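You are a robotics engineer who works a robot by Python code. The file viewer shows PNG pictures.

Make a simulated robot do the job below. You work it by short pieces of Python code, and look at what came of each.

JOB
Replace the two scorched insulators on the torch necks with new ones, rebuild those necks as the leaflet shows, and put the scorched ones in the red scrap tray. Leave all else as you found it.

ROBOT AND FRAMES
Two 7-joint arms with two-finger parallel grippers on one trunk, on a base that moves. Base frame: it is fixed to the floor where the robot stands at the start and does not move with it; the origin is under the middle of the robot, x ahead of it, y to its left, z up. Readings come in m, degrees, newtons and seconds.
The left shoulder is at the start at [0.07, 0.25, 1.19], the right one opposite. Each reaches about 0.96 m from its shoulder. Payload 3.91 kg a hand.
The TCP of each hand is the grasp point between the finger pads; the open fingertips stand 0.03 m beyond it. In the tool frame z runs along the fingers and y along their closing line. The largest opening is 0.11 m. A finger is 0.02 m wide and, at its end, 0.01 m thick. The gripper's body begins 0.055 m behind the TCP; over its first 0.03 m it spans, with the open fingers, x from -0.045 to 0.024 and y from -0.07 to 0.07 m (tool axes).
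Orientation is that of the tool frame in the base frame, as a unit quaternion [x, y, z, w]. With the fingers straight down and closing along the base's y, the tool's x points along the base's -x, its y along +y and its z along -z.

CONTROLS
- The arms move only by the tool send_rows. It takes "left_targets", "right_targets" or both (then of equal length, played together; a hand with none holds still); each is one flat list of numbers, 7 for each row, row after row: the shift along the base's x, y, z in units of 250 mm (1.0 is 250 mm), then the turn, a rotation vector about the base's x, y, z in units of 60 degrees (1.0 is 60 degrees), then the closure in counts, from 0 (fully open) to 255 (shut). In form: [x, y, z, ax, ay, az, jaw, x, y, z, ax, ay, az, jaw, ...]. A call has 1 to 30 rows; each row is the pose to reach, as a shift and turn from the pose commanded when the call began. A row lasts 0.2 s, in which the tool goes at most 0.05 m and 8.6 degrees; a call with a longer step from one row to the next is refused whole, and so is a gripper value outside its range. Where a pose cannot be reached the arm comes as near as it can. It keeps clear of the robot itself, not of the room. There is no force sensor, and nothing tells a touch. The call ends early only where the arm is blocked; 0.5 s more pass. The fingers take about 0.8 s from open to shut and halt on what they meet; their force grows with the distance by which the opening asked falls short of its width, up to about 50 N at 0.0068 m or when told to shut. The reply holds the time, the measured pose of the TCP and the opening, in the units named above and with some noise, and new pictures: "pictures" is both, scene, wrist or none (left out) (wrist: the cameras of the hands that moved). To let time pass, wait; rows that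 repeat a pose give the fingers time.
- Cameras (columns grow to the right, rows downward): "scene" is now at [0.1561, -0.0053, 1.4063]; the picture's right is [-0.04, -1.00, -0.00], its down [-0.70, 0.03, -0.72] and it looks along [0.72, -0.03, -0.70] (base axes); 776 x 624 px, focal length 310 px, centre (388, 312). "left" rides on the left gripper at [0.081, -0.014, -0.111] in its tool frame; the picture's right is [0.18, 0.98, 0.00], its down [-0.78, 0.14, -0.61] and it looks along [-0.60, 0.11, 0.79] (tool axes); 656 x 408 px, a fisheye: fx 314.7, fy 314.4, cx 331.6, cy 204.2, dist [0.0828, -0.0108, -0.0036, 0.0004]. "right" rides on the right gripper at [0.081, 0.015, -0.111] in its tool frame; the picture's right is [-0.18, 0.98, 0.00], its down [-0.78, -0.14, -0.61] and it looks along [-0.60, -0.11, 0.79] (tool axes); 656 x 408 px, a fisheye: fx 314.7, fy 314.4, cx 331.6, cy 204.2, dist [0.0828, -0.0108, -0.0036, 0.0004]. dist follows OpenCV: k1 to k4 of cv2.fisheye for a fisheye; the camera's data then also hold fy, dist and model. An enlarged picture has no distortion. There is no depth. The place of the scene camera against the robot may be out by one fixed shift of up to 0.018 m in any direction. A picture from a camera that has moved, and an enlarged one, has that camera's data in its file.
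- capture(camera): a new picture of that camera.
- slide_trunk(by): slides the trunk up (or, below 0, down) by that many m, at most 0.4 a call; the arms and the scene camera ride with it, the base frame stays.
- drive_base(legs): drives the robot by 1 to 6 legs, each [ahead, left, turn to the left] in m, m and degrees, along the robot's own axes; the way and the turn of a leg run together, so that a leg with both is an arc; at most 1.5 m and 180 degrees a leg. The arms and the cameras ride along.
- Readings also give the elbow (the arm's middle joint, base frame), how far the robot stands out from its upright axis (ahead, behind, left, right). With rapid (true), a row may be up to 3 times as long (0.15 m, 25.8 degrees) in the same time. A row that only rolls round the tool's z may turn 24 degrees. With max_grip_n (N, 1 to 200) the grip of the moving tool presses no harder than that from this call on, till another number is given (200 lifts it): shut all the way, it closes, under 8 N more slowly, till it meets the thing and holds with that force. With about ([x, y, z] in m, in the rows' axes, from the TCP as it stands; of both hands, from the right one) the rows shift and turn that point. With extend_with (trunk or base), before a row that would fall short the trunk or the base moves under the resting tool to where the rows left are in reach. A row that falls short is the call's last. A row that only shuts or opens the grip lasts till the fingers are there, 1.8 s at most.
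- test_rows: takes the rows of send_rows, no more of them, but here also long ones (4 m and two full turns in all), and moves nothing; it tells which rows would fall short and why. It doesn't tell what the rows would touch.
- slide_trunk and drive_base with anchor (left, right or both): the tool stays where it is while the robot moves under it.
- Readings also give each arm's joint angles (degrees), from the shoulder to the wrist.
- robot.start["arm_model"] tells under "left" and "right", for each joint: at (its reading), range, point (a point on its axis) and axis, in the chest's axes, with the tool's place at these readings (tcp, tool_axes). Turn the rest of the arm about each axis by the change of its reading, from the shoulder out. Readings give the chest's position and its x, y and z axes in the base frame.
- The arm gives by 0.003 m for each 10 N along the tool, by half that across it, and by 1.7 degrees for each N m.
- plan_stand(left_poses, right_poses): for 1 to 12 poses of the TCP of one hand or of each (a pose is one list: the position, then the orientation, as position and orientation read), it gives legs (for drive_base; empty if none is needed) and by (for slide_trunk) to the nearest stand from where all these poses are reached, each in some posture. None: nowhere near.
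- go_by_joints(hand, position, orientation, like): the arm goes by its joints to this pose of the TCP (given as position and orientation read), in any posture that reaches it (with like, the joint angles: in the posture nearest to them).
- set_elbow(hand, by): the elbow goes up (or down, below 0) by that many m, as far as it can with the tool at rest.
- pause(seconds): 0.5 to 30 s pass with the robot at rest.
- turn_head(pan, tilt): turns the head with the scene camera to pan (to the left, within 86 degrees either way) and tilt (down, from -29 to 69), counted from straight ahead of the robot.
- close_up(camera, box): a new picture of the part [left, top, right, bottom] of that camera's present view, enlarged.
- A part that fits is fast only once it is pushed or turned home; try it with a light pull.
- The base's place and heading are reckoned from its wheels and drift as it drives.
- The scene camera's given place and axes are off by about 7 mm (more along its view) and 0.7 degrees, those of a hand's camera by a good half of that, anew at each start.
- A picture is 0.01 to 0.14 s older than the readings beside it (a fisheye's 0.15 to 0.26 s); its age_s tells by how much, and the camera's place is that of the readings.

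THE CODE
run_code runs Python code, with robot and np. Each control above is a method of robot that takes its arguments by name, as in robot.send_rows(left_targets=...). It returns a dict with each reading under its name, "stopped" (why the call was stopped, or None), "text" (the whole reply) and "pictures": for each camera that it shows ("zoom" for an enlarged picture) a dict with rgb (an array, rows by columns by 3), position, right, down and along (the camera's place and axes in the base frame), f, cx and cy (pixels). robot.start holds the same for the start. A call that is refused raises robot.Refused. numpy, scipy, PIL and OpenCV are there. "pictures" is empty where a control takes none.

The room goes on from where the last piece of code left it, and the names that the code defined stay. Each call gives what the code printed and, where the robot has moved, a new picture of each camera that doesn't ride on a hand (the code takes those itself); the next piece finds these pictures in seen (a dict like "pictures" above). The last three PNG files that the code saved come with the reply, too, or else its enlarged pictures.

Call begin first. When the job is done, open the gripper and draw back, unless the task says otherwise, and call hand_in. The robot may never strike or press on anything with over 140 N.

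Request:
begin()

```text
The code runs in /workdir/runs/start0.
time: 0.0
left_position: [0.6856, 0.144, 1.207]
left_orientation: [0.0, 1.0, 0.001, 0.0]
left_opening: 0.1099
left_joint angles: [105.1, 23.9, -82.8, 69.9, -81.4, 107.0, -131.8]
left_elbow: [0.4302, 0.3947, 1.2902]
right_position: [0.4875, -0.4089, 1.2514]
right_orientation: [0.0, 1.0, 0.001, -0.001]
right_opening: 0.1103
right_joint angles: [-13.0, 127.7, 26.6, 103.7, -52.3, 89.8, -153.0]
right_elbow: [0.1429, -0.5615, 1.4315]
trunk travel left (down, up): [-0.625, 0.315]
robot x, y, heading: [0.0049, -0.0016, -0.1]
stands out: [0.74, 0.29, 0.471, 0.649]
chest position: [0.0046, -0.0016, 1.1902]
chest axes: [[1.0, 0.0, -0.0038], [0.0, 1.0, 0.0009], [0.0038, -0.0009, 1.0]]
head pan, tilt: [-2.3, 44.0]
at 0 s; pictures: scene
```

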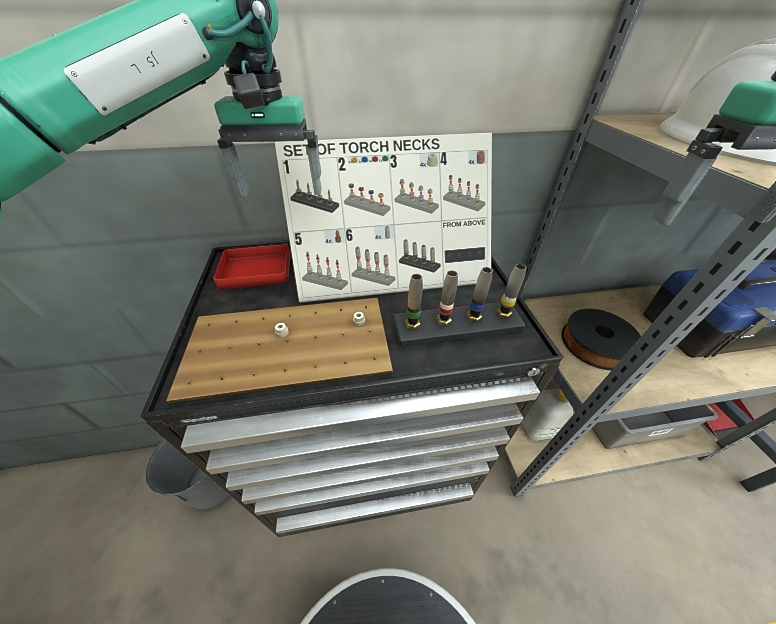

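```python
from PIL import Image
import json
print(robot.start.keys())
print(robot.start['arm_model'])
def save(p,name):
    Image.fromarray(p['rgb']).save(name)
for i,box in enumerate([[270,125,500,305],[380,245,545,355],[160,235,400,405]]):
    r=robot.close_up(camera='scene',box=box)
    p=r['pictures']['zoom']; print(p['rgb'].shape,{k:v for k,v in p.items() if k!='rgb'})
    save(p,f'z{i}.png')
```

```text
dict_keys(['stopped', 'text', 'time', 'left_position', 'left_orientation', 'left_opening', 'left_joint angles', 'left_elbow', 'right_position', 'right_orientation', 'right_opening', 'right_joint angles', 'right_elbow', 'trunk travel left (down, up)', 'robot x, y, heading', 'stands out', 'chest position', 'chest axes', 'head pan, tilt', 'pictures', 'arm_model'])
{'left': {'at': [105.06, 23.94, -82.76, 69.92, -81.39, 106.99, -131.8], 'range': [[-66.0, 170.0], [-23.0, 147.0], [-147.0, 147.0], [2.0, 144.0], [-164.0, 164.0], [-115.0, 115.0], [-172.0, 172.0]], 'point': [[0.0655, 0.1755, 0.0004], [0.0655, 0.2511, 0.0003], [0.1713, 0.2998, 0.0292], [0.4253, 0.3954, 0.1011], [0.5148, 0.3249, 0.1392], [0.6749, 0.1458, 0.2139], [0.6752, 0.1458, 0.1589]], 'axis': [[0.0, -1.0, 0.0009], [-0.2634, 0.0009, 0.9647], [-0.8817, -0.406, -0.2403], [0.3106, -0.116, -0.9434], [-0.6363, 0.712, -0.297], [0.7447, 0.6674, 0.0044], [-0.0067, 0.0009, 1.0]], 'slides': [False, False, False, False, False, False, False], 'tcp': [0.6761, 0.1456, 0.0239], 'tool_axes': [[-1.0, -0.001, -0.0067], [-0.001, 1.0, -0.0009], [0.0067, -0.0009, -1.0]]}, 'right': {'at': [-12.99, 127.7, 26.64, 103.7, -52.26, 89.82, -153.02], 'range': [[-66.0, 170.0], [-23.0, 147.0], [-147.0, 147.0], [2.0, 144.0], [-164.0, 164.0], [-115.0, 115.0], [-172.0, 172.0]], 'point': [[0.0655, -0.1733, 0.0007], [0.0655, -0.2489, 0.0008],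 [0.0818, -0.3438, 0.0725], [0.1386, -0.5597, 0.2426], [0.2513, -0.52, 0.2552], [0.4755, -0.4059, 0.2558], [0.4758, -0.4059, 0.2008]], 'axis': [[0.0, -1.0, 0.0009], [-0.9752, 0.0002, 0.2211], [0.1352, -0.7907, 0.5971], [-0.2809, 0.5473, 0.7884], [0.8911, 0.4538, 0.0025], [-0.4538, 0.8911, -0.0039], [0.0068, -0.0009, -1.0]], 'slides': [False, False, False, False, False, False, False], 'tcp': [0.4768, -0.406, 0.0658], 'tool_axes': [[-1.0, -0.0002, -0.0068], [-0.0002, 1.0, -0.0009], [0.0068, -0.0009, -1.0]]}}
(624, 776, 3) {'position': array([ 0.1561, -0.0053,  1.4063]), 'right': array([-4.040e-02, -9.992e-01, -8.000e-04]), 'down': array([-0.6971,  0.0288, -0.7164]), 'along': array([ 0.7159, -0.0284, -0.6976]), 'f': 1044.9, 'cx': 398.1, 'cy': 639.3, 'age_s': 0.047}
(624, 776, 3) {'position': array([ 0.1561, -0.0053,  1.4063]), 'right': array([-4.040e-02, -9.992e-01, -8.000e-04]), 'down': array([-0.6971,  0.0288, -0.7164]), 'along': array([ 0.7159, -0.0284, -0.6976]), 'f': 1456.5, 'cx': 37.6, 'cy': 368.4, 'age_s': 0.047}
(624, 776, 3) {'position': array([ 0.1561, -0.0053,  1.4063]), 'right': array([-4.040e-02, -9.992e-01, -8.000e-04]), 'down': array([-0.6971,  0.0288, -0.7164]), 'along': array([ 0.7159, -0.0284, -0.6976]), 'f': 1001.4, 'cx': 737.2, 'cy': 286.1, 'age_s': 0.047}
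at 0 s; pictures: z0.png, z1.png, z2.png
```

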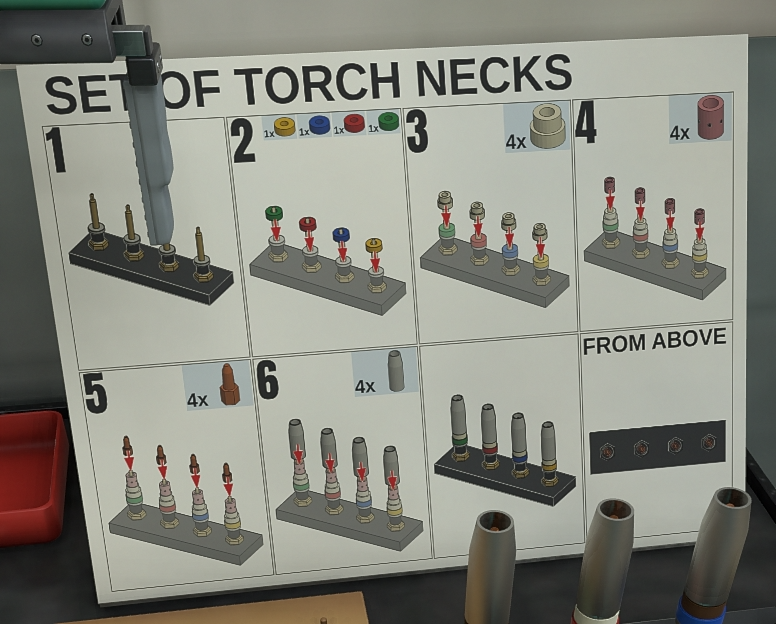

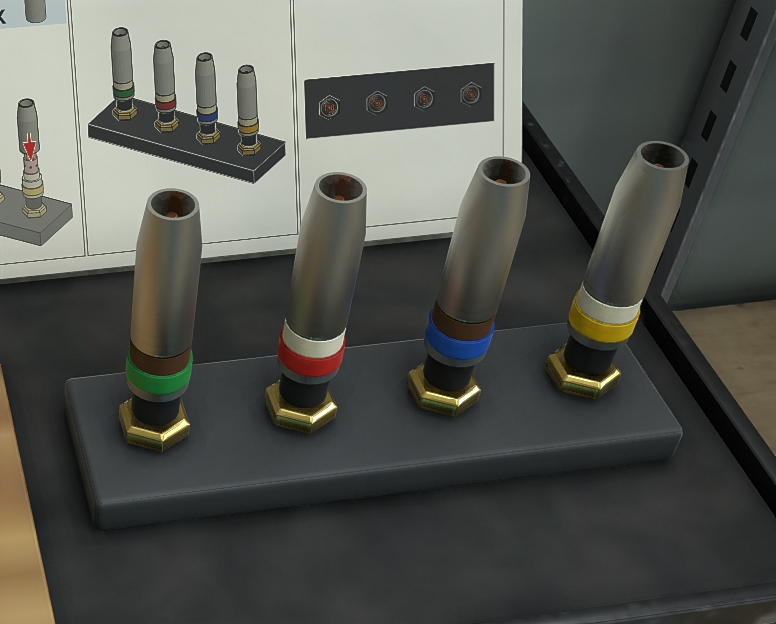

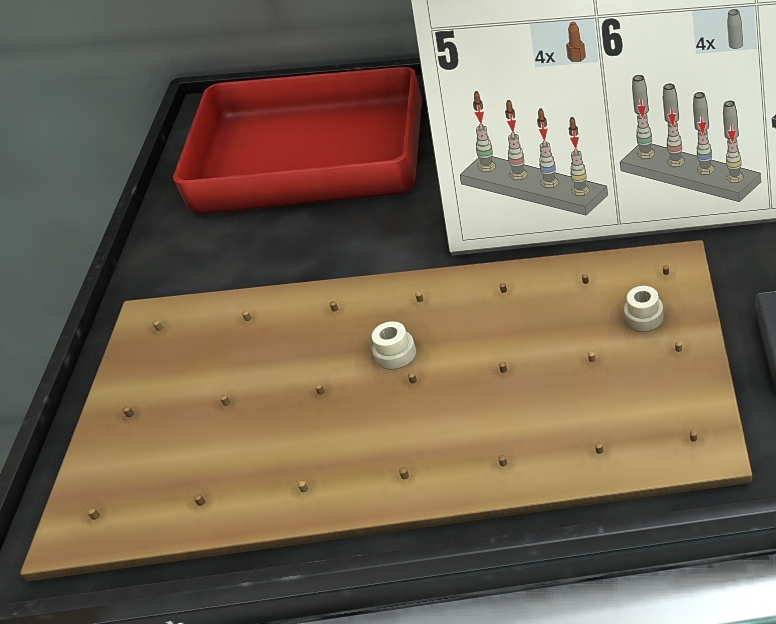

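```python
for i,box in enumerate([[280,150,395,235],[385,145,495,230],[290,220,400,300]]):
    r=robot.close_up(camera='scene',box=box)
    p=r['pictures']['zoom']
    save(p,f'z{i}.png')
```

```text
at 0 s; pictures: z0.png, z1.png, z2.png
```

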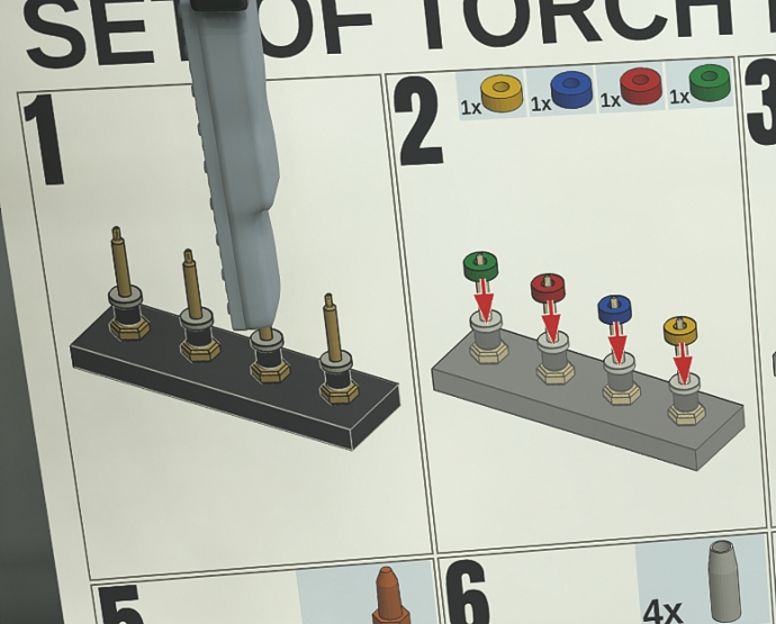

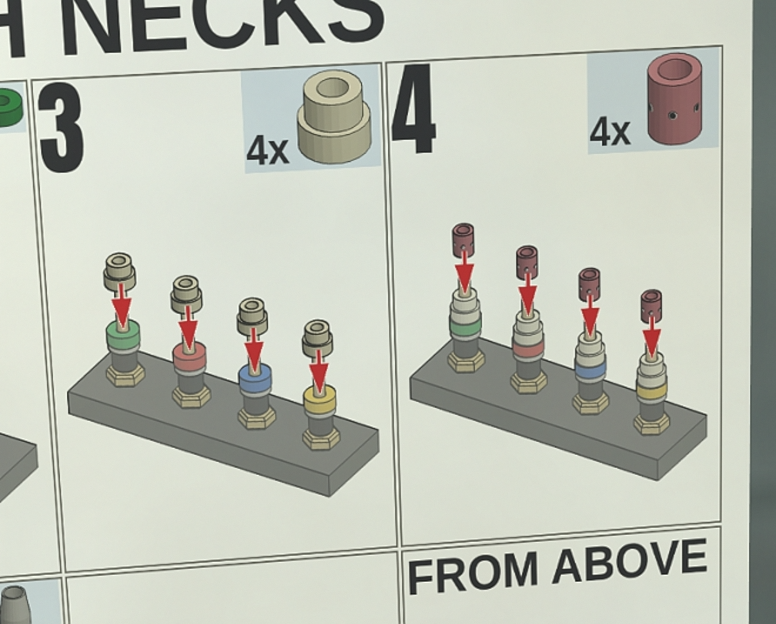

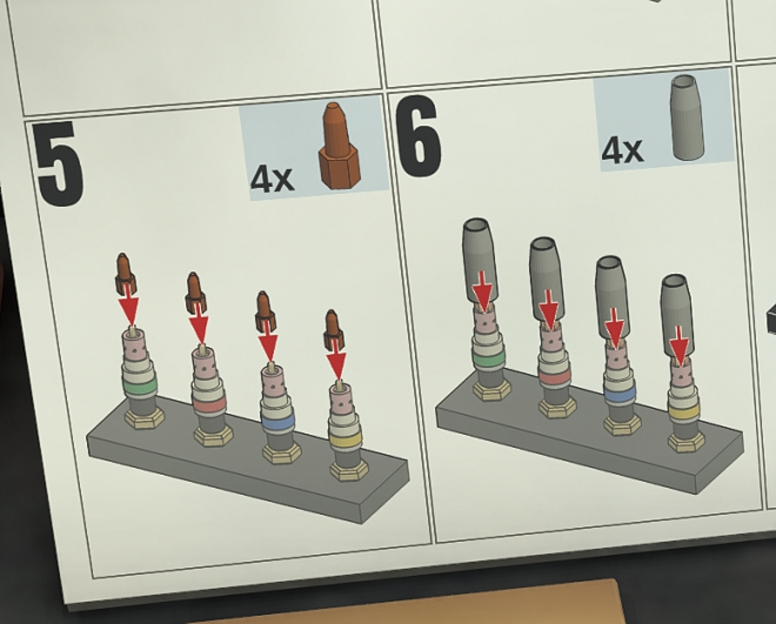

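```python
for c in ['left','right']:
    r=robot.capture(camera=c)
    p=r['pictures'][c]; print({k:v for k,v in p.items() if k!='rgb'})
    save(p,f'{c}.png')
print(r['text'])
print({k:v for k,v in robot.start['pictures']['scene'].items() if k!='rgb'})
import time
```

```text
{'position': array([0.6044, 0.1293, 1.3185]), 'right': array([-0.1799,  0.9837,  0.002 ]), 'down': array([0.7759, 0.1407, 0.615 ]), 'along': array([ 0.6047,  0.1122, -0.7885]), 'f': 314.7, 'cx': 331.6, 'cy': 204.2, 'fy': 314.4, 'dist': array([ 0.0828, -0.0108, -0.0036,  0.0004]), 'model': 'fisheye', 'age_s': 0.211}
{'position': array([ 0.4054, -0.3928,  1.3608]), 'right': array([1.781e-01, 9.840e-01, 8.000e-04]), 'down': array([ 0.7762, -0.141 ,  0.6145]), 'along': array([ 0.6048, -0.1088, -0.7889]), 'f': 314.7, 'cx': 331.6, 'cy': 204.2, 'fy': 314.4, 'dist': array([ 0.0828, -0.0108, -0.0036,  0.0004]), 'model': 'fisheye', 'age_s': 0.184}
taken
{'position': array([ 0.1561, -0.0053,  1.4063]), 'right': array([-4.040e-02, -9.992e-01, -8.000e-04]), 'down': array([-0.6971,  0.0288, -0.7164]), 'along': array([ 0.7159, -0.0284, -0.6976]), 'f': 309.7, 'cx': 388.0, 'cy': 312.0, 'age_s': 0.047}
at 0 s; pictures: left.png, right.png
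```

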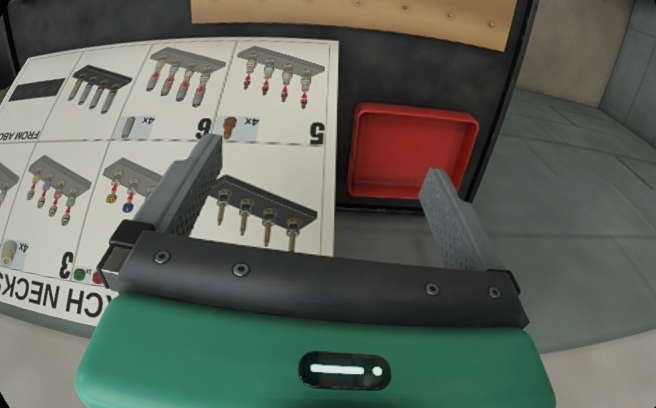

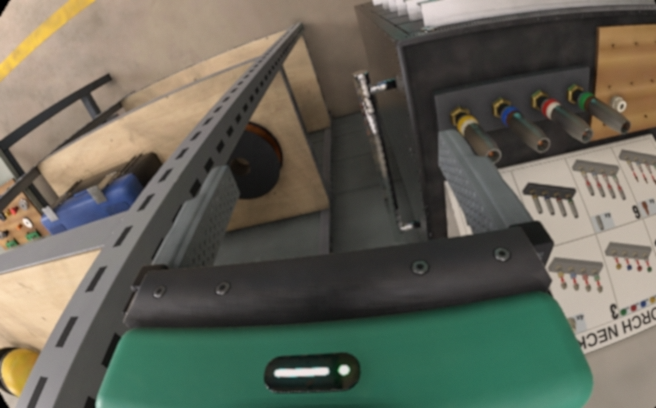

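```python
lib = r'''
import numpy as np, cv2, pickle, time
from PIL import Image, ImageDraw
from scipy.spatial.transform import Rotation as Rot
from scipy.optimize import least_squares
np.set_printoptions(precision=4,suppress=True,linewidth=160)
def save(p,name):
    Image.fromarray(p['rgb'] if isinstance(p,dict) else p).save(name)
def Rcam(p): return np.array([p['right'],p['down'],p['along']]).T
def ray(p,u,v):
    x=(u-p['cx'])/p['f']; y=(v-p['cy'])/p.get('fy',p['f'])
    if p.get('model')=='fisheye':
        k=p['dist']; td=np.hypot(x,y); t=td
        for _ in range(20):
            f=t*(1+k[0]*t**2+k[1]*t**4+k[2]*t**6+k[3]*t**8)-td
            t-=f/(1+3*k[0]*t**2+5*k[1]*t**4+7*k[2]*t**6+9*k[3]*t**8)
        d=np.array([x/td*np.sin(t),y/td*np.sin(t),np.cos(t)])
    else: d=np.array([x,y,1.0])
    d=Rcam(p)@d
    return np.array(p['position']),d/np.linalg.norm(d)
def proj(p,X):
    X=np.asarray(X,float)
    c=(X-p['position'])@Rcam(p)
    if p.get('model')=='fisheye':
        k=p['dist']; r=np.hypot(c[...,0],c[...,1]); t=np.arctan2(r,c[...,2])
        td=t*(1+k[0]*t**2+k[1]*t**4+k[2]*t**6+k[3]*t**8)
        x=c[...,0]/r*td; y=c[...,1]/r*td
    else: x=c[...,0]/c[...,2]; y=c[...,1]/c[...,2]
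    return np.stack([x*p['f']+p['cx'],y*p.get('fy',p['f'])+p['cy']],-1)
def tri(obs):
    A=np.zeros((3,3)); b=np.zeros(3); rs=[]
    for p,u,v in obs:
        o,d=ray(p,u,v); M=np.eye(3)-np.outer(d,d); A+=M; b+=M@o; rs.append((o,M))
    X=np.linalg.solve(A,b)
    return X,np.array([np.linalg.norm(M@(X-o)) for o,M in rs])
def onz(p,u,v,z):
    o,d=ray(p,u,v); return o+d*(z-o[2])/d[2]
'''
open('lib.py','w').write(lib); exec(lib)
S0=robot.start['pictures']['scene']
L0=robot.capture(camera='left')['pictures']['left']; R0=robot.capture(camera='right')['pictures']['right']
print('green top',tri([(S0,416.5,277),(R0,625,128)]))
print('red top',tri([(S0,452.5,273),(R0,587,137)]))
print('blue top',tri([(S0,488,269.5),(R0,543,145)]))
print('yellow top',tri([(S0,521,266.5),(R0,494,156)]))
print('ins',tri([(S0,359,315),(R0,621,105)]))
print('board far left',tri([(S0,198.5,317),(L0,505,51)]))
print('board far right',tri([(S0,377,298),(L0,192,23)]))
print('tray near left',tri([(S0,214,279),(L0,478,120)]))
print('tray far left',tri([(S0,224,250),(L0,455,196)]))
print('leaflet br',tri([(S0,299,302),(L0,339,40)]))
```

```text
green top (array([ 0.5659, -0.0695,  1.0863]), array([0.0004, 0.0004]))
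red top (array([ 0.572 , -0.1311,  1.0881]), array([0.0004, 0.0004]))
blue top (array([ 0.5754, -0.1924,  1.0901]), array([0.0011, 0.0011]))
yellow top (array([ 0.5815, -0.2513,  1.0903]), array([0.0011, 0.0011]))
ins (array([0.5875, 0.034 , 0.9784]), array([0.0012, 0.0012]))
board far left (array([0.6182, 0.3538, 0.9544]), array([0.0104, 0.0104]))
board far right (array([ 0.6538, -0.0067,  0.9686]), array([0.0062, 0.0062]))
tray near left (array([0.7033, 0.3387, 0.9851]), array([0.0125, 0.0125]))
tray far left (array([0.8148, 0.3537, 0.9871]), array([0.0126, 0.0126]))
leaflet br (array([0.6532, 0.1561, 0.962 ]), array([0.009, 0.009]))
at 0 s; pictures: none, as the robot has not moved
```

```python
lib2 = r'''
def rd(r,h): return np.array(r[h+'_position']),Rot.from_quat(r[h+'_orientation'])
def meas(h,n=4):
    ps=[];qs=[];os=[]
    for i in range(n):
        r=robot.pause(seconds=0.5); p,q=rd(r,h); ps.append(p); qs.append(q.as_quat()); os.append(r[h+'_opening'])
    return np.mean(ps,0),Rot.from_quat(qs).mean(),np.mean(os)
'''
exec(lib2)
rs=[robot.pause(seconds=0.5) for i in range(8)]
for r in rs: print(r['left_position'],r['left_orientation'],r['left_opening'],r['right_position'],r['left_joint angles'],r['chest position'])
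print(rs[-1]['text'])
for i in range(4):
    p=robot.capture(camera='left')['pictures']['left']; print(p['position'],p['along'],p['right'])
print(robot.capture(camera='left').keys())
```

```text
[0.6861, 0.144, 1.2072] [0.0, 1.0, 0.001, -0.001] 0.1099 [0.488, -0.4089, 1.2512] [105.1, 23.8, -82.8, 69.7, -81.4, 107.1, -131.9] [0.0046, -0.0016, 1.1902]
[0.6861, 0.1439, 1.2072] [0.0, 1.0, 0.001, -0.001] 0.1099 [0.4879, -0.4089, 1.2512] [105.1, 23.8, -82.8, 69.7, -81.4, 107.1, -131.9] [0.0046, -0.0016, 1.1902]
[0.6861, 0.1439, 1.2072] [0.0, 1.0, 0.001, -0.001] 0.1099 [0.4879, -0.4089, 1.2512] [105.1, 23.8, -82.8, 69.7, -81.4, 107.1, -131.9] [0.0046, -0.0016, 1.1902]
[0.686, 0.1439, 1.2072] [0.0, 1.0, 0.001, -0.001] 0.1099 [0.4879, -0.4089, 1.2512] [105.1, 23.8, -82.8, 69.7, -81.4, 107.1, -131.9] [0.0046, -0.0016, 1.1902]
[0.686, 0.1439, 1.2072] [0.0, 1.0, 0.001, -0.001] 0.1099 [0.4879, -0.4089, 1.2512] [105.1, 23.8, -82.8, 69.7, -81.4, 107.1, -131.9] [0.0046, -0.0016, 1.1902]
[0.6861, 0.1439, 1.2072] [0.0, 1.0, 0.001, -0.001] 0.1099 [0.4879, -0.4089, 1.2512] [105.1, 23.8, -82.8, 69.7, -81.4, 107.1, -131.9] [0.0046, -0.0016, 1.1902]
[0.686, 0.1439, 1.2072] [0.0, 1.0, 0.001, -0.001] 0.1099 [0.4879, -0.4089, 1.2512] [105.1, 23.8, -82.8, 69.7, -81.4, 107.1, -131.9] [0.0046, -0.0016, 1.1902]
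[0.6861, 0.1439, 1.2072] [0.0, 1.0, 0.001, -0.001] 0.1099 [0.4879, -0.4089, 1.2512] [105.1, 23.8, -82.8, 69.7, -81.4, 107.1, -131.9] [0.0046, -0.0016, 1.1902]
time: 4.1
left_position: [0.6861, 0.1439, 1.2072]
left_orientation: [0.0, 1.0, 0.001, -0.001]
left_opening: 0.1099
left_joint angles: [105.1, 23.8, -82.8, 69.7, -81.4, 107.1, -131.9]
left_elbow: [0.4274, 0.3941, 1.2905]
right_position: [0.4879, -0.4089, 1.2512]
right_orientation: [0.0, 1.0, 0.001, -0.002]
right_opening: 0.1103
right_joint angles: [-13.1, 127.7, 26.7, 103.6, -52.2, 89.8, -153.1]
right_elbow: [0.142, -0.5604, 1.4321]
trunk travel left (down, up): [-0.625, 0.315]
robot x, y, heading: [0.0049, -0.0016, -0.1]
stands out: [0.741, 0.29, 0.471, 0.649]
chest position: [0.0046, -0.0016, 1.1902]
chest axes: [[1.0, 0.0, -0.0038], [0.0, 1.0, 0.0009], [0.0038, -0.0009, 1.0]]
head pan, tilt: [-2.3, 44.0]
[0.6063 0.1279 1.3195] [ 0.6038  0.1103 -0.7895] [-0.1792  0.9838  0.0005]
[0.6063 0.1279 1.3195] [ 0.6038  0.1103 -0.7895] [-0.1792  0.9838  0.0005]
[0.6063 0.1279 1.3195] [ 0.6038  0.1103 -0.7895] [-0.1792  0.9838  0.0005]
[0.6063 0.1279 1.3195] [ 0.6038  0.1103 -0.7895] [-0.1792  0.9838  0.0005]
dict_keys(['stopped', 'text', 'taken', 'pictures'])
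at 4 s; pictures: scene
```

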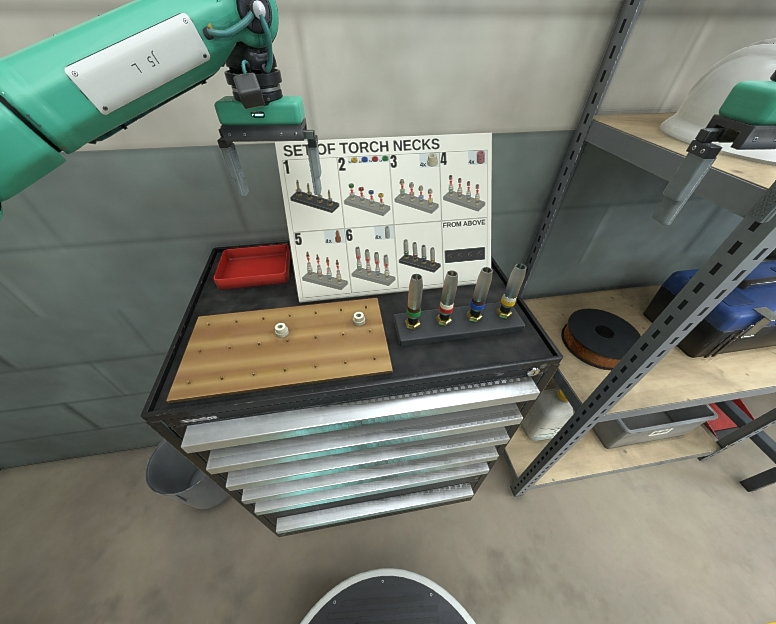

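```python
lib3 = r'''
DOWN=Rot.from_quat([0,1,0,0])
def yawed(a,tilt=0):  # a: deg about base z
    return Rot.from_euler('z',a,degrees=True)*DOWN*Rot.from_euler('y',tilt,degrees=True)
def sync(h,r=None):
    r=r or robot.pause(seconds=0.5)
    CMD[h]=list(rd(r,h))
def mkrows(h,pos,R,jaw,step,astep):
    p0,R0=CMD[h]
    dp=np.array(pos,float)-p0; rv=(R*R0.inv()).as_rotvec(degrees=True)
    n=int(max(1,np.ceil(np.linalg.norm(dp)/step-1e-9),np.ceil(np.linalg.norm(rv)/astep-1e-9)))
    return dp,rv,n
def move(h,pos=None,R=None,jaw=None,step=0.03,astep=6,hold=0,verbose=True,**kw):
    global LAST
    pos=CMD[h][0].copy() if pos is None else np.array(pos,float)
    R=CMD[h][1] if R is None else R
    if jaw is not None: JAW[h]=jaw
    while True:
        dp,rv,n=mkrows(h,pos,R,JAW[h],step,astep)
        m=min(n,30-hold)
        rows=[]
        for i in list(range(1,m+1))+[m]*hold:
            rows+=list(dp*i/n/0.25)+list(rv*i/n/60)+[JAW[h]]
        r=robot.send_rows(**{h+'_targets':[float(x) for x in rows]},**kw)
        LAST=r
        if r['stopped']:
            print('STOPPED',r['stopped']); sync(h,r); break
        CMD[h]=[CMD[h][0]+dp*m/n,Rot.from_rotvec(rv*m/n,degrees=True)*CMD[h][1]]
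        if m==n: break
    p,q=rd(r,h)
    if verbose: print(h,'at',p,'err mm',np.round((p-CMD[h][0])*1000,1),'rot err',np.round((q*CMD[h][1].inv()).as_rotvec(degrees=True),2),'open',r[h+'_opening'])
    return r
def test(h,pos,R):
    dp,rv,n=mkrows(h,pos,R,JAW[h],0.05,8)
    n=min(n,30); rows=[]
    for i in range(1,n+1): rows+=list(dp*i/n/0.25)+list(rv*i/n/60)+[JAW[h]]
    return robot.test_rows(**{h+'_targets':[float(x) for x in rows]})['text']
def jawc(w): return float(np.clip(255*(1-w/0.11),0,255))
def cap(c):
    p=robot.capture(camera=c)['pictures'][c]; return tag(p,c)
def tag(p,c):
    p=dict(p); p['cam']=c
    p['rd']={k:v for k,v in LAST.items() if k not in('pictures','text')}
    return p
def zoom(c,box):
    return tag(robot.close_up(camera=c,box=[int(round(b)) for b in box])['pictures']['zoom'],c)
def settle(t=0.6):
    global LAST
    LAST=robot.pause(seconds=t); return LAST
'''
exec(lib3)
CMD={};JAW={'left':0,'right':0}
sync('left');sync('right')
print(test('left',[0.50,0.144,1.207],DOWN))
move('left',[0.52,0.144,1.207],DOWN)
print(test('left',[0.52,0.0,1.17],DOWN))
move('left',[0.52,0.0,1.17],DOWN)
settle()
A1=cap('left'); save(A1,'a1.png'); print(A1['position'],LAST['left_position'],LAST['left_orientation'],LAST['left_joint angles'])
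```

```text
every row is in reach
left at [0.5167 0.1449 1.2104] err mm [-3.3  0.9  3.4] rot err [0.11 0.11 0.  ] open 0.1099
every row is in reach
left at [ 0.5187 -0.002   1.1701] err mm [-1.3 -2.   0.1] rot err [0.11 0.11 0.  ] open 0.1099
[ 0.4377 -0.0147  1.2814] [0.5186, -0.002, 1.1701] [0.0, 1.0, 0.001, -0.001] [109.8, 18.7, -88.4, 97.6, -70.3, 95.3, -99.9]
at 10 s; pictures: scene, a1.png
```

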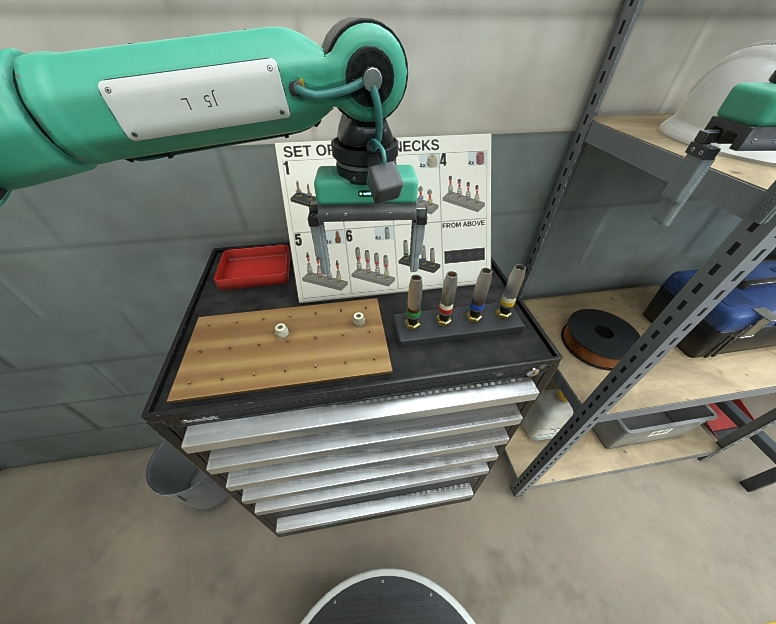

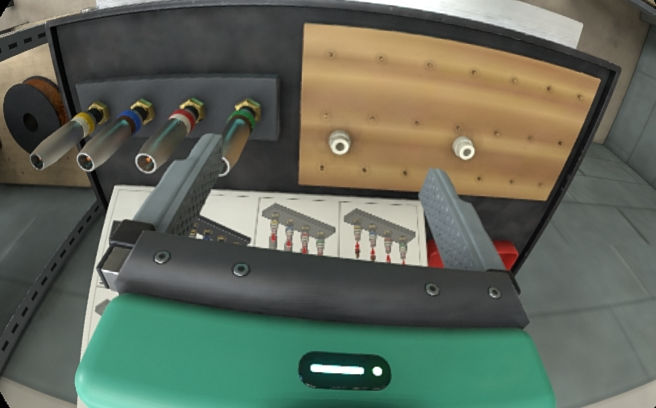

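```python
T=[]
base=np.array([0.52,0.0,1.17])
for d in [(0,0,0),(0,0,0),(0.002,0,0),(0,0,0),(-0.002,0,0),(0,0,0),(0,0.002,0),(0,0,0),(0,0,0.01),(0,0,0),(-0.03,0,0),(0,0,0),(0,0.03,0),(0,0,0)]:
    move('left',base+d,verbose=False); p1=np.array(LAST['left_position']); settle()
    p=cap('left'); z=zoom('left',[300,100,400,162]); T.append((d,p,z))
    tp,tq=rd(LAST,'left')
    print(d,(p1-base-d)*1000,(tp-base-d)*1000,LAST['left_orientation'],'cam off',(p['position']-tp)*1000,p['along'],LAST['chest position'])
save(T[0][2],'z0.png')
print({k:v for k,v in T[0][2].items() if k not in('rgb','rd')},T[0][2]['rgb'].shape)
```

```text
(0, 0, 0) [-1.4 -2.1  0.2] [-1.4 -2.   0.2] [0.0, 1.0, 0.001, -0.001] cam off [-81.  -12.7 111.2] [ 0.6038  0.1115 -0.7893] [0.0044, -0.0012, 1.1905]
(0, 0, 0) [-1.4 -2.   0.2] [-1.4 -2.   0.2] [0.0, 1.0, 0.001, -0.001] cam off [-81.  -12.7 111.2] [ 0.6038  0.1116 -0.7893] [0.0044, -0.0012, 1.1905]
(0.002, 0, 0) [-2.1 -0.8  1.6] [-2.  -0.9  1.8] [0.0, 1.0, 0.001, -0.001] cam off [-81.1 -15.3 110.4] [ 0.6053  0.1112 -0.7882] [0.0044, -0.0012, 1.1905]
(0, 0, 0) [-2.  -1.   2.8] [-1.9 -1.   2.8] [0.0, 1.0, 0.001, -0.001] cam off [-79.9 -14.9 110.2] [ 0.6033  0.1136 -0.7894] [0.0044, -0.0012, 1.1905]
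(-0.002, 0, 0) [-1.8 -1.3  2.1] [-1.8 -1.4  2.3] [0.0, 1.0, 0.001, -0.001] cam off [-79.9 -14.7 111.5] [ 0.6031  0.1128 -0.7897] [0.0044, -0.0012, 1.1905]
(0, 0, 0) [-2.6 -1.   1.4] [-2.6 -1.1  1.4] [0.0, 1.0, 0.001, -0.001] cam off [-80.1 -14.4 111.5] [ 0.6044  0.1105 -0.789 ] [0.0044, -0.0012, 1.1905]
(0, 0.002, 0) [-1.3 -0.7  1.7] [-1.2 -0.8  1.6] [0.0, 1.0, 0.001, -0.001] cam off [-80.9 -14.7 110.3] [ 0.6041  0.1111 -0.7892] [0.0044, -0.0012, 1.1905]
(0, 0, 0) [-2.1  0.2  0.8] [-2.2  0.2  0.8] [0.0, 1.0, 0.001, -0.001] cam off [-79.4 -14.5 111.8] [ 0.6033  0.1117 -0.7898] [0.0044, -0.0012, 1.1905]
(0, 0, 0.01) [-2.8 -0.6  2.1] [-2.5 -0.6  2.1] [0.0, 1.0, 0.001, -0.001] cam off [-80.  -13.9 110.9] [ 0.6043  0.1125 -0.7888] [0.0044, -0.0012, 1.1905]
(0, 0, 0) [-2.1  0.3  1.1] [-2.1  0.3  1.2] [0.0, 1.0, 0.001, -0.001] cam off [-81.3 -14.4 111.3] [ 0.6046  0.1126 -0.7886] [0.0044, -0.0012, 1.1905]
(-0.03, 0, 0) [-2.5 -0.1  0.8] [-2.5  0.6  1.7] [0.0, 1.0, 0.001, -0.001] cam off [-81.2 -15.5 111.2] [ 0.604   0.1125 -0.7889] [0.0046, -0.002, 1.1904]
(0, 0, 0) [-1.9  0.1  1.4] [-1.7  0.   1.2] [0.0, 1.0, 0.001, -0.001] cam off [-81.2 -15.3 110.1] [ 0.605   0.1116 -0.7883] [0.0045, -0.002, 1.1904]
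(0, 0.03, 0) [-2.3  0.   3.1] [-2.2  0.   3.2] [0.0, 1.0, 0.001, -0.001] cam off [-80.6 -17.9 110.5] [ 0.6037  0.1113 -0.7894] [0.0046, -0.0019, 1.1904]
(0, 0, 0) [-2.  -2.3  1.7] [-2.1 -1.7  3.8] [0.0, 1.0, 0.001, -0.001] cam off [-79.7 -14.7 110.4] [ 0.6042  0.1105 -0.7892] [0.0046, -0.0019, 1.1907]
{'position': array([ 0.4376, -0.0147,  1.2814]), 'right': array([-0.1788,  0.9839,  0.0022]), 'down': array([0.7767, 0.1398, 0.6141]), 'along': array([ 0.6038,  0.1115, -0.7893]), 'f': 1986.9, 'cx': 205.8, 'cy': 804.5, 'age_s': 0.201, 'cam': 'left'} (656, 656, 3)
at 27 s; pictures: scene, z0.png
```

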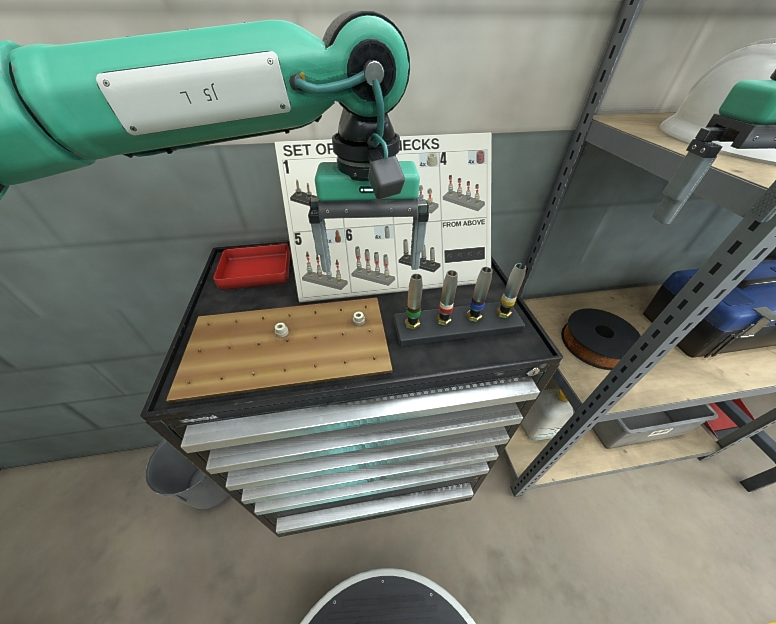

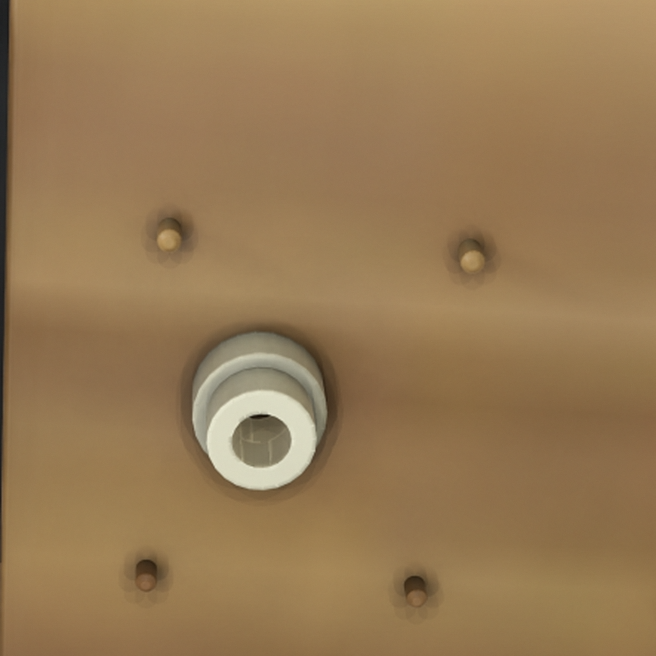

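```python
def blob(z):
    g=z['rgb'].astype(int); m=((g[...,2]>195)&(g[...,1]>215)).astype(np.uint8)
    n,l,st,c=cv2.connectedComponentsWithStats(m)
    i=1+np.argmax(st[1:,4]); cnt,_=cv2.findContours((l==i).astype(np.uint8),cv2.RETR_EXTERNAL,cv2.CHAIN_APPROX_NONE)
    return cv2.fitEllipse(max(cnt,key=len))
z0=T[0][2]
for d,p,z in T:
    e=blob(z); q=dict(z); 
    for k in('right','down','along'): q[k]=z0[k]
    q['position']=base+np.array(d)+[-0.081,-0.014,0.111]
    print(d,np.round(e[0],1),np.round(e[1],1),z['f'],z['cx'],z['cy'],onz(q,*e[0],0.98)*1000)
```

```text
(0, 0, 0) [263.5 446.3] [101.6 111.4] 1986.9 205.8 804.5 [592.3821  24.4146 980.    ]
(0, 0, 0) [220.7 415.3] [ 7.5 32.5] 1986.9 205.8 804.5 [588.0167  16.283  980.    ]
(0.002, 0, 0) [265.3 437.3] [106.9 110.1] 1986.9 205.8 804.5 [592.677   24.3903 980.    ]
(0, 0, 0) [258.9 442.3] [ 93. 106.] 1986.9 205.8 804.5 [591.7808  23.5168 980.    ]
(-0.002, 0, 0) [232.  435.7] [37.9 61.9] 1986.9 205.8 804.5 [589.3756  18.8272 980.    ]
(0, 0, 0) [220.1 411. ] [ 1.7 12.3] 1986.9 205.8 804.5 [587.2661  16.039  980.    ]
(0, 0.002, 0) [304.5 465.7] [142.4 233. ] 1986.9 205.8 804.5 [594.7284  33.9731 980.    ]
(0, 0, 0) [251.4 435.1] [ 94.3 104.5] 1986.9 205.8 804.5 [590.6868  22.0104 980.    ]
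(0, 0, 0.01) [247.6 412.2] [ 93.1 102.5] 1986.9 205.8 804.5 [591.5704  21.7235 980.    ]
(0, 0, 0) [253.3 446.2] [103.4 115.8] 1986.9 205.8 804.5 [592.672   22.7349 980.    ]
(-0.03, 0, 0) [222.3 599.4] [ 92.2 109.1] 1986.9 205.8 804.5 [593.311  23.153 980.   ]
(0, 0, 0) [267.2 448.9] [112.2 138.8] 1986.9 205.8 804.5 [592.7545  25.1341 980.    ]
(0, 0.03, 0) [ 65.6 394.2] [60.  82.6] 1986.9 205.8 804.5 [588.8087  20.3422 980.    ]
(0, 0, 0) [258.3 425.5] [60.5 89. ] 1986.9 205.8 804.5 [588.7434  22.801  980.    ]
at 27 s; pictures: none, as the robot has not moved
```

```python
def gray(p): return cv2.cvtColor(p['rgb'],cv2.COLOR_RGB2GRAY).astype(np.float32)
def tmatch(img,tpl):
    r=cv2.matchTemplate(img,tpl,cv2.TM_CCOEFF_NORMED); y,x=np.unravel_index(r.argmax(),r.shape)
    dx=dy=0
    if 0<x<r.shape[1]-1: dx=0.5*(r[y,x-1]-r[y,x+1])/(r[y,x-1]-2*r[y,x]+r[y,x+1])
    if 0<y<r.shape[0]-1: dy=0.5*(r[y-1,x]-r[y+1,x])/(r[y-1,x]-2*r[y,x]+r[y+1,x])
    return x+dx,y+dy,r.max()
tpl=gray(z0)[380:500,201:321]
for d,p,z in T:
    x,y,s=tmatch(gray(z),tpl); q=dict(z)
    for k in('right','down','along'): q[k]=z0[k]
    q['position']=base+np.array(d)+[-0.081,-0.014,0.111]
    print(d,round(x+60,1),round(y+60,1),round(s,2),onz(q,x+60,y+60,0.98)*1000, 'with given cam',onz(z,x+60,y+60,0.98)*1000, z['rd']['left_joint angles'])
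```

```text
(0, 0, 0) 261.0 440.0 1.0 [591.3016  23.7759 980.    ] with given cam [590.104   23.1261 980.    ] [109.8, 18.7, -88.4, 97.6, -70.3, 95.3, -99.9]
(0, 0, 0) 260.9 440.1 1.0 [591.3188  23.7638 980.    ] with given cam [590.1151  23.1413 980.    ] [109.8, 18.7, -88.4, 97.6, -70.3, 95.3, -99.9]
(0.002, 0, 0) 264.3 430.8 1.0 [591.5282  23.9916 980.    ] with given cam [590.7328  21.8655 980.    ] [109.8, 18.6, -88.4, 97.3, -70.4, 95.3, -100.1]
(0, 0, 0) 256.9 434.9 1.0 [590.493   22.9052 980.    ] with given cam [590.5103  21.8882 980.    ] [109.9, 18.8, -88.3, 97.6, -70.2, 95.4, -99.9]
(-0.002, 0, 0) 261.5 447.8 0.99 [590.7085  24.1358 980.    ] with given cam [591.1199  22.7796 980.    ] [110.0, 18.7, -88.2, 97.9, -70.2, 95.4, -99.6]
(0, 0, 0) 258.4 442.7 0.99 [591.874   23.4469 980.    ] with given cam [591.3989  21.8581 980.    ] [109.8, 18.8, -88.3, 97.8, -70.3, 95.3, -99.7]
(0, 0.002, 0) 245.9 436.8 1.0 [591.1715  23.1736 980.    ] with given cam [590.6429  21.6868 980.    ] [109.8, 19.1, -88.3, 97.9, -70.3, 95.4, -99.9]
(0, 0, 0) 252.8 436.3 1.0 [590.8655  22.292  980.    ] with given cam [590.81    22.2044 980.    ] [109.8, 18.9, -88.2, 97.7, -70.3, 95.4, -99.9]
(0, 0, 0.01) 248.8 413.3 0.97 [591.7345  21.9739 980.    ] with given cam [591.4933  21.94   980.    ] [110.5, 18.8, -87.6, 97.2, -69.6, 96.3, -100.0]
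(0, 0, 0) 248.1 440.0 1.0 [591.6895  21.6466 980.    ] with given cam [590.4518  22.0255 980.    ] [109.7, 19.0, -88.1, 97.9, -70.5, 95.5, -99.8]
(-0.03, 0, 0) 217.0 596 0.79 [592.7906  22.0947 980.    ] with given cam [591.4141  21.7591 980.    ] [111.1, 19.7, -88.0, 102.8, -68.6, 94.4, -95.7]
(0, 0, 0) 251.9 438.2 1.0 [591.2452  22.2009 980.    ] with given cam [590.0754  21.0326 980.    ] [110.2, 18.9, -88.4, 97.7, -70.0, 95.4, -100.0]
(0, 0.03, 0) 81.8 405.0 0.96 [590.265  23.245 980.   ] with given cam [589.73    19.4075 980.    ] [110.0, 22.7, -88.0, 100.0, -70.1, 96.2, -101.3]
(0, 0, 0) 272.4 435.5 0.99 [590.146   25.4905 980.    ] with given cam [591.1058  23.1896 980.    ] [110.5, 18.5, -88.6, 97.2, -69.8, 95.2, -100.0]
at 27 s; pictures: none, as the robot has not moved
```

```python
def ori(yaw=0,pitch=0,roll=0):
    # pitch>0: fingers point forward (+x); roll about base x
    return Rot.from_euler('z',yaw,degrees=True)*Rot.from_euler('y',-pitch,degrees=True)*Rot.from_euler('x',roll,degrees=True)*DOWN
print(ori(0,20).apply([0,0,1]))
V=[]
poses=[([0.52,0.0,1.17],(0,0,0)),([0.55,0.10,1.12],(0,0,0)),([0.55,0.18,1.10],(-30,0,0)),([0.52,0.08,1.12],(-50,15,0)),([0.50,0.05,1.13],(0,25,0)),([0.50,0.0,1.17],(0,10,-22)),
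([0.52,-0.08,1.17],(0,0,0)),([0.52,-0.16,1.17],(-10,15,0)),([0.52,-0.08,1.17],(30,0,0)),([0.52,0.04,1.15],(30,10,0)),([0.54,0.08,1.15],(0,-15,0)),([0.52,0.08,1.15],(0,5,18))]
for pos,o in poses:
    t=test('left',pos,ori(*o))
    if 'every row' not in t: print(pos,o,t); continue
    move('left',pos,ori(*o)); settle(0.8)
    V.append(cap('left'))
    print(LAST['left_elbow'],LAST['left_joint angles'])
def mosaic(ps,nc,name,scale=1):
    ims=[p['rgb'] if isinstance(p,dict) else p for p in ps]
    h=max(i.shape[0] for i in ims); w=max(i.shape[1] for i in ims); nr=-(-len(ims)//nc)
    M=np.zeros((nr*h,nc*w,3),np.uint8)
    for k,i in enumerate(ims): M[k//nc*h:k//nc*h+i.shape[0],k%nc*w:k%nc*w+i.shape[1]]=i
    if scale!=1: M=cv2.resize(M,None,fx=scale,fy=scale,interpolation=cv2.INTER_AREA)
    save(M,name)
mosaic(V,3,'m.png',0.7)
```

```text
[ 0.342   0.     -0.9397]
left at [ 0.518  -0.002   1.1738] err mm [-2.  -2.   3.8] rot err [0.11 0.11 0.  ] open 0.1099
[0.4302, 0.3599, 1.3237] [110.5, 18.5, -88.6, 97.2, -69.8, 95.2, -100.0]
left at [0.5487 0.1018 1.1213] err mm [-1.3  1.8  1.3] rot err [0.11 0.11 0.  ] open 0.1099
[0.4062, 0.4397, 1.2867] [105.9, 32.0, -91.8, 102.9, -75.5, 93.4, -108.9]
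left at [0.5474 0.1806 1.1007] err mm [-2.6  0.6  0.7] rot err [-0.41  0.23 -0.02] open 0.1099
[0.369, 0.5074, 1.2604] [102.5, 43.0, -90.8, 107.6, -78.9, 94.2, -144.9]
left at [0.5169 0.0785 1.1223] err mm [-3.1 -1.5  2.3] rot err [-0.24  0.28  0.08] open 0.1099
[0.3929, 0.4746, 1.2617] [102.1, 37.1, -85.5, 115.1, -83.4, 83.2, -150.5]
left at [0.4975 0.049  1.1317] err mm [-2.5 -1.   1.7] rot err [-0.09 -0.29 -0.14] open 0.1099
[0.4137, 0.422, 1.305] [108.9, 28.2, -90.0, 121.3, -96.5, 90.1, -87.0]
left at [0.4986 0.0021 1.1726] err mm [-1.4  2.1  2.6] rot err [ 0.24 -0.06 -0.01] open 0.1099
[0.4162, 0.4334, 1.2699] [102.3, 30.0, -79.1, 113.2, -81.3, 78.0, -96.0]
left at [ 0.5186 -0.0796  1.1723] err mm [-1.4  0.4  2.3] rot err [ 0.11 -0.11 -0.  ] open 0.1099
[0.4474, 0.2814, 1.3133] [107.8, 7.7, -85.6, 88.9, -72.6, 96.8, -97.0]
left at [ 0.5188 -0.1587  1.1724] err mm [-1.2  1.3  2.4] rot err [-0.31 -0.21 -0.11] open 0.1099
[0.4414, 0.221, 1.3344] [111.2, -1.2, -87.7, 87.3, -84.0, 89.6, -100.8]
left at [ 0.5176 -0.0795  1.1704] err mm [-2.4  0.5  0.4] rot err [-0.06  0.22  0.02] open 0.1099
[0.4451, 0.2824, 1.3242] [109.5, 7.8, -87.6, 88.8, -70.9, 95.4, -67.7]
left at [0.5192 0.0415 1.1511] err mm [-0.8  1.5  1.1] rot err [-0.24 -0.15 -0.25] open 0.1099
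[0.4216, 0.3898, 1.3239] [111.1, 23.4, -91.2, 106.1, -78.8, 95.1, -67.9]
left at [0.5372 0.0808 1.1529] err mm [-2.8  0.8  2.9] rot err [ 0.01 -0.18  0.11] open 0.1099
[0.4241, 0.4117, 1.2805] [104.7, 26.7, -87.8, 93.0, -62.3, 103.3, -109.8]
left at [0.5191 0.0817 1.1526] err mm [-0.9  1.7  2.6] rot err [ 0.07 -0.03  0.25] open 0.1099
[0.4023, 0.3802, 1.3656] [118.3, 21.9, -101.2, 104.1, -73.1, 100.5, -101.1]
at 54 s; pictures: scene, m.png
```

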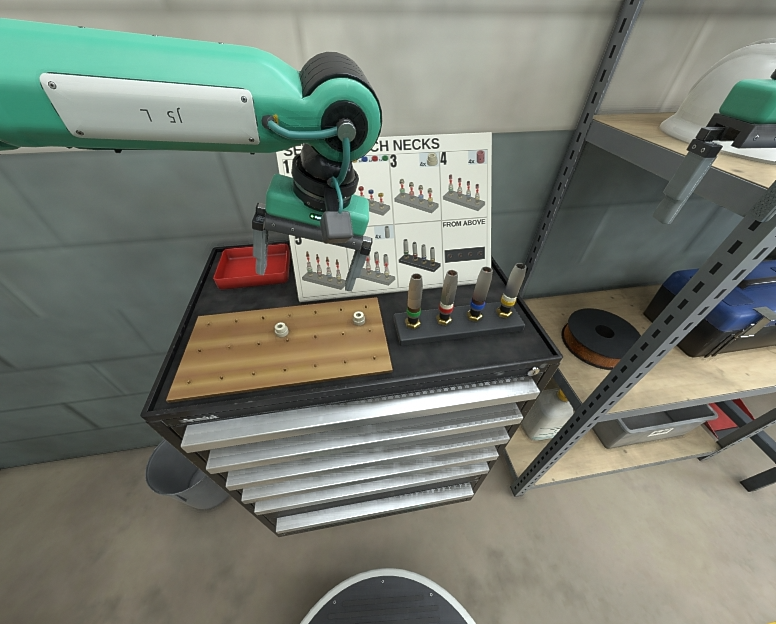

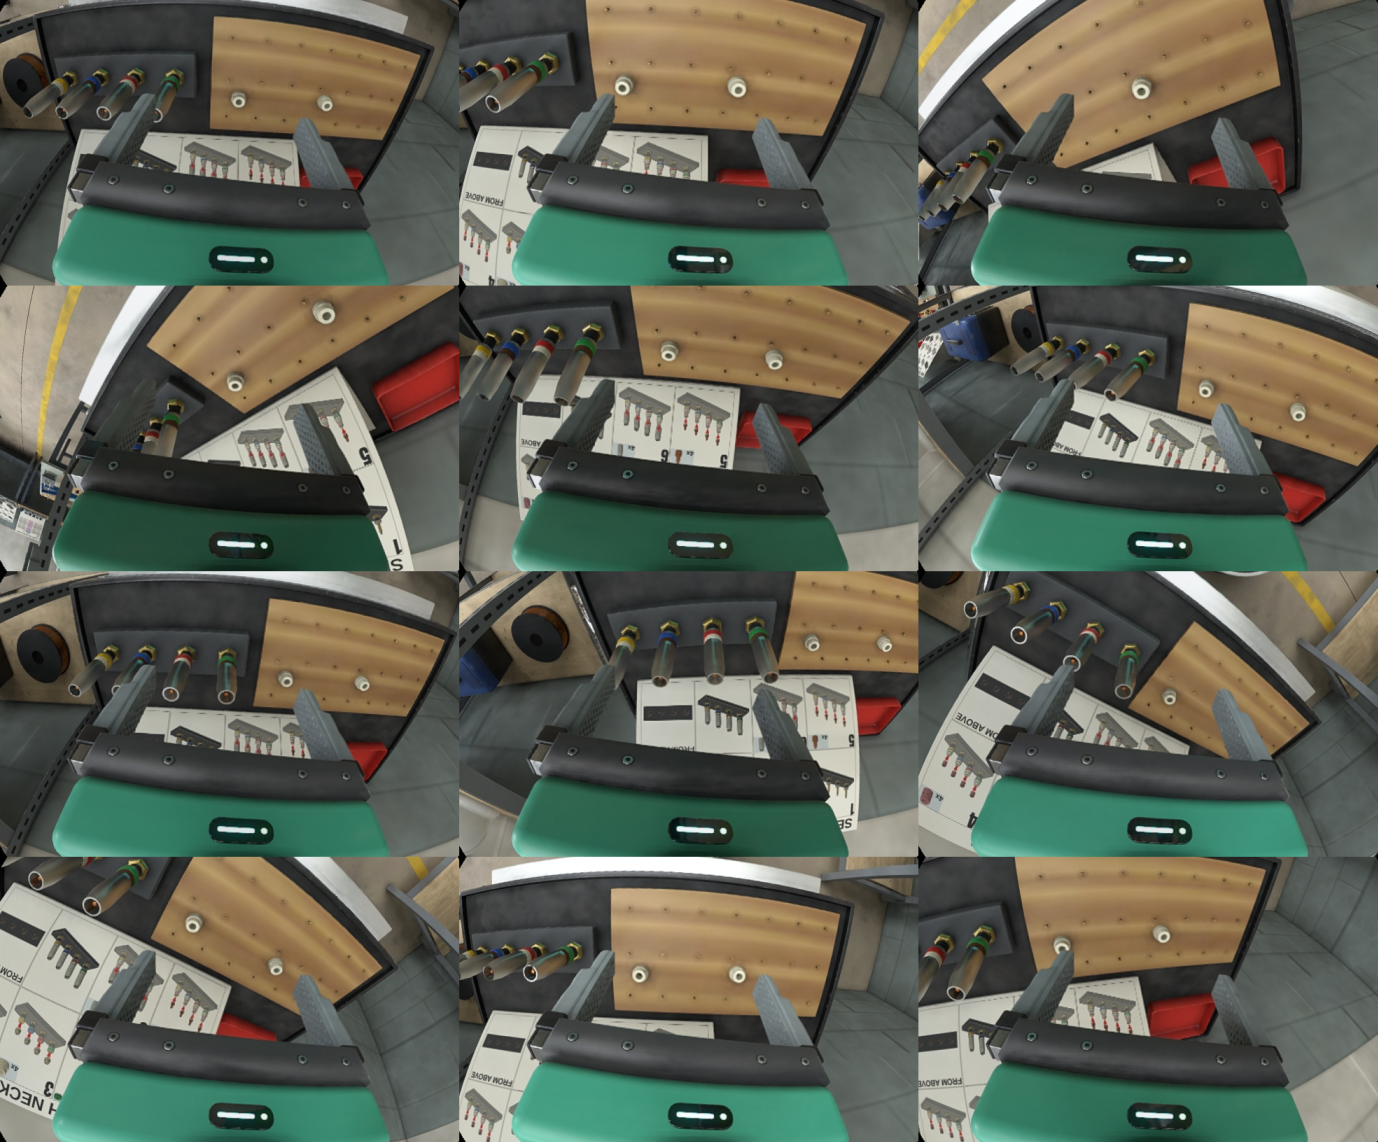

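```python
# mask of gripper in left view
def gmask():
    m=np.full((408,656),255,np.uint8)
    cv2.fillPoly(m,[np.array([[200,125],[230,130],[228,185],[200,228],[330,245],[425,252],[412,185],[425,160],[452,165],[480,210],[525,265],[540,330],[575,408],[60,408],[70,330],[92,280],[100,225],[160,170]])],0)
    return m
GM=gmask()
sift=cv2.SIFT_create(contrastThreshold=0.015)
F=[]
for p in V:
    g=cv2.resize(gray(p).astype(np.uint8),None,fx=2,fy=2,interpolation=cv2.INTER_CUBIC)
    k,d=sift.detectAndCompute(g,cv2.resize(GM,None,fx=2,fy=2))
    F.append((np.array([(np.array(x.pt)+0.5)/2-0.5 for x in k]),d))
bf=cv2.BFMatcher()
pts=[]
for i in range(len(V)):
    for j in range(i):
        for a,b in bf.knnMatch(F[i][1],F[j][1],k=2):
            if a.distance<0.7*b.distance:
                X,res=tri([(V[i],*F[i][0][a.queryIdx]),(V[j],*F[j][0][a.trainIdx])])
                if res.max()<0.003 and np.linalg.norm(V[i]['position']-V[j]['position'])>0.07: pts.append(X)
pts=np.array(pts); print(len(pts))
s=pts[(pts[:,0]>0.66)&(pts[:,0]<0.85)&(pts[:,2]>0.97)&(pts[:,1]>-0.22)&(pts[:,1]<0.17)]
print(len(s))
from scipy.optimize import least_squares
f=least_squares(lambda c:s[:,0]-(c[0]+c[1]*s[:,1]+c[2]*(s[:,2]-1)),[0.7,0,0.5],loss='cauchy',f_scale=0.003); print(f.x,np.median(abs(f.fun)))
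s2=pts[(pts[:,0]>0.45)&(pts[:,0]<0.64)&(pts[:,2]>0.93)&(pts[:,1]>0)&(pts[:,1]<0.35)]
print(len(s2),np.percentile(s2[:,2],[10,25,50,75,90]))
def ortho(p,O,ex,ey,w,h,res,mask=None):
    u,v=np.meshgrid(np.arange(w),np.arange(h))
    X=np.array(O)+u[...,None]*res*np.array(ex)+v[...,None]*res*np.array(ey)
    q=proj(p,X).astype(np.float32)
    im=cv2.remap(p['rgb'],q[...,0],q[...,1],cv2.INTER_CUBIC)
    m=cv2.remap(mask if mask is not None else np.full(p['rgb'].shape[:2],255,np.uint8),q[...,0],q[...,1],cv2.INTER_NEAREST)
    return im,m
os_=[ortho(p,[0.70,0.38,0.965],[0,-1,0],[-1,0,0],700,280,0.001,GM) for p in V]
mosaic([o[0]*(o[1][...,None]>0) for o in os_[:8]],2,'m.png')
```

```text
1616
568
[ 0.6905 -0.117   0.5492] 0.007161796156132827
329 [0.9574 0.9648 0.9725 0.9841 1.0685]
at 54 s; pictures: m.png
```

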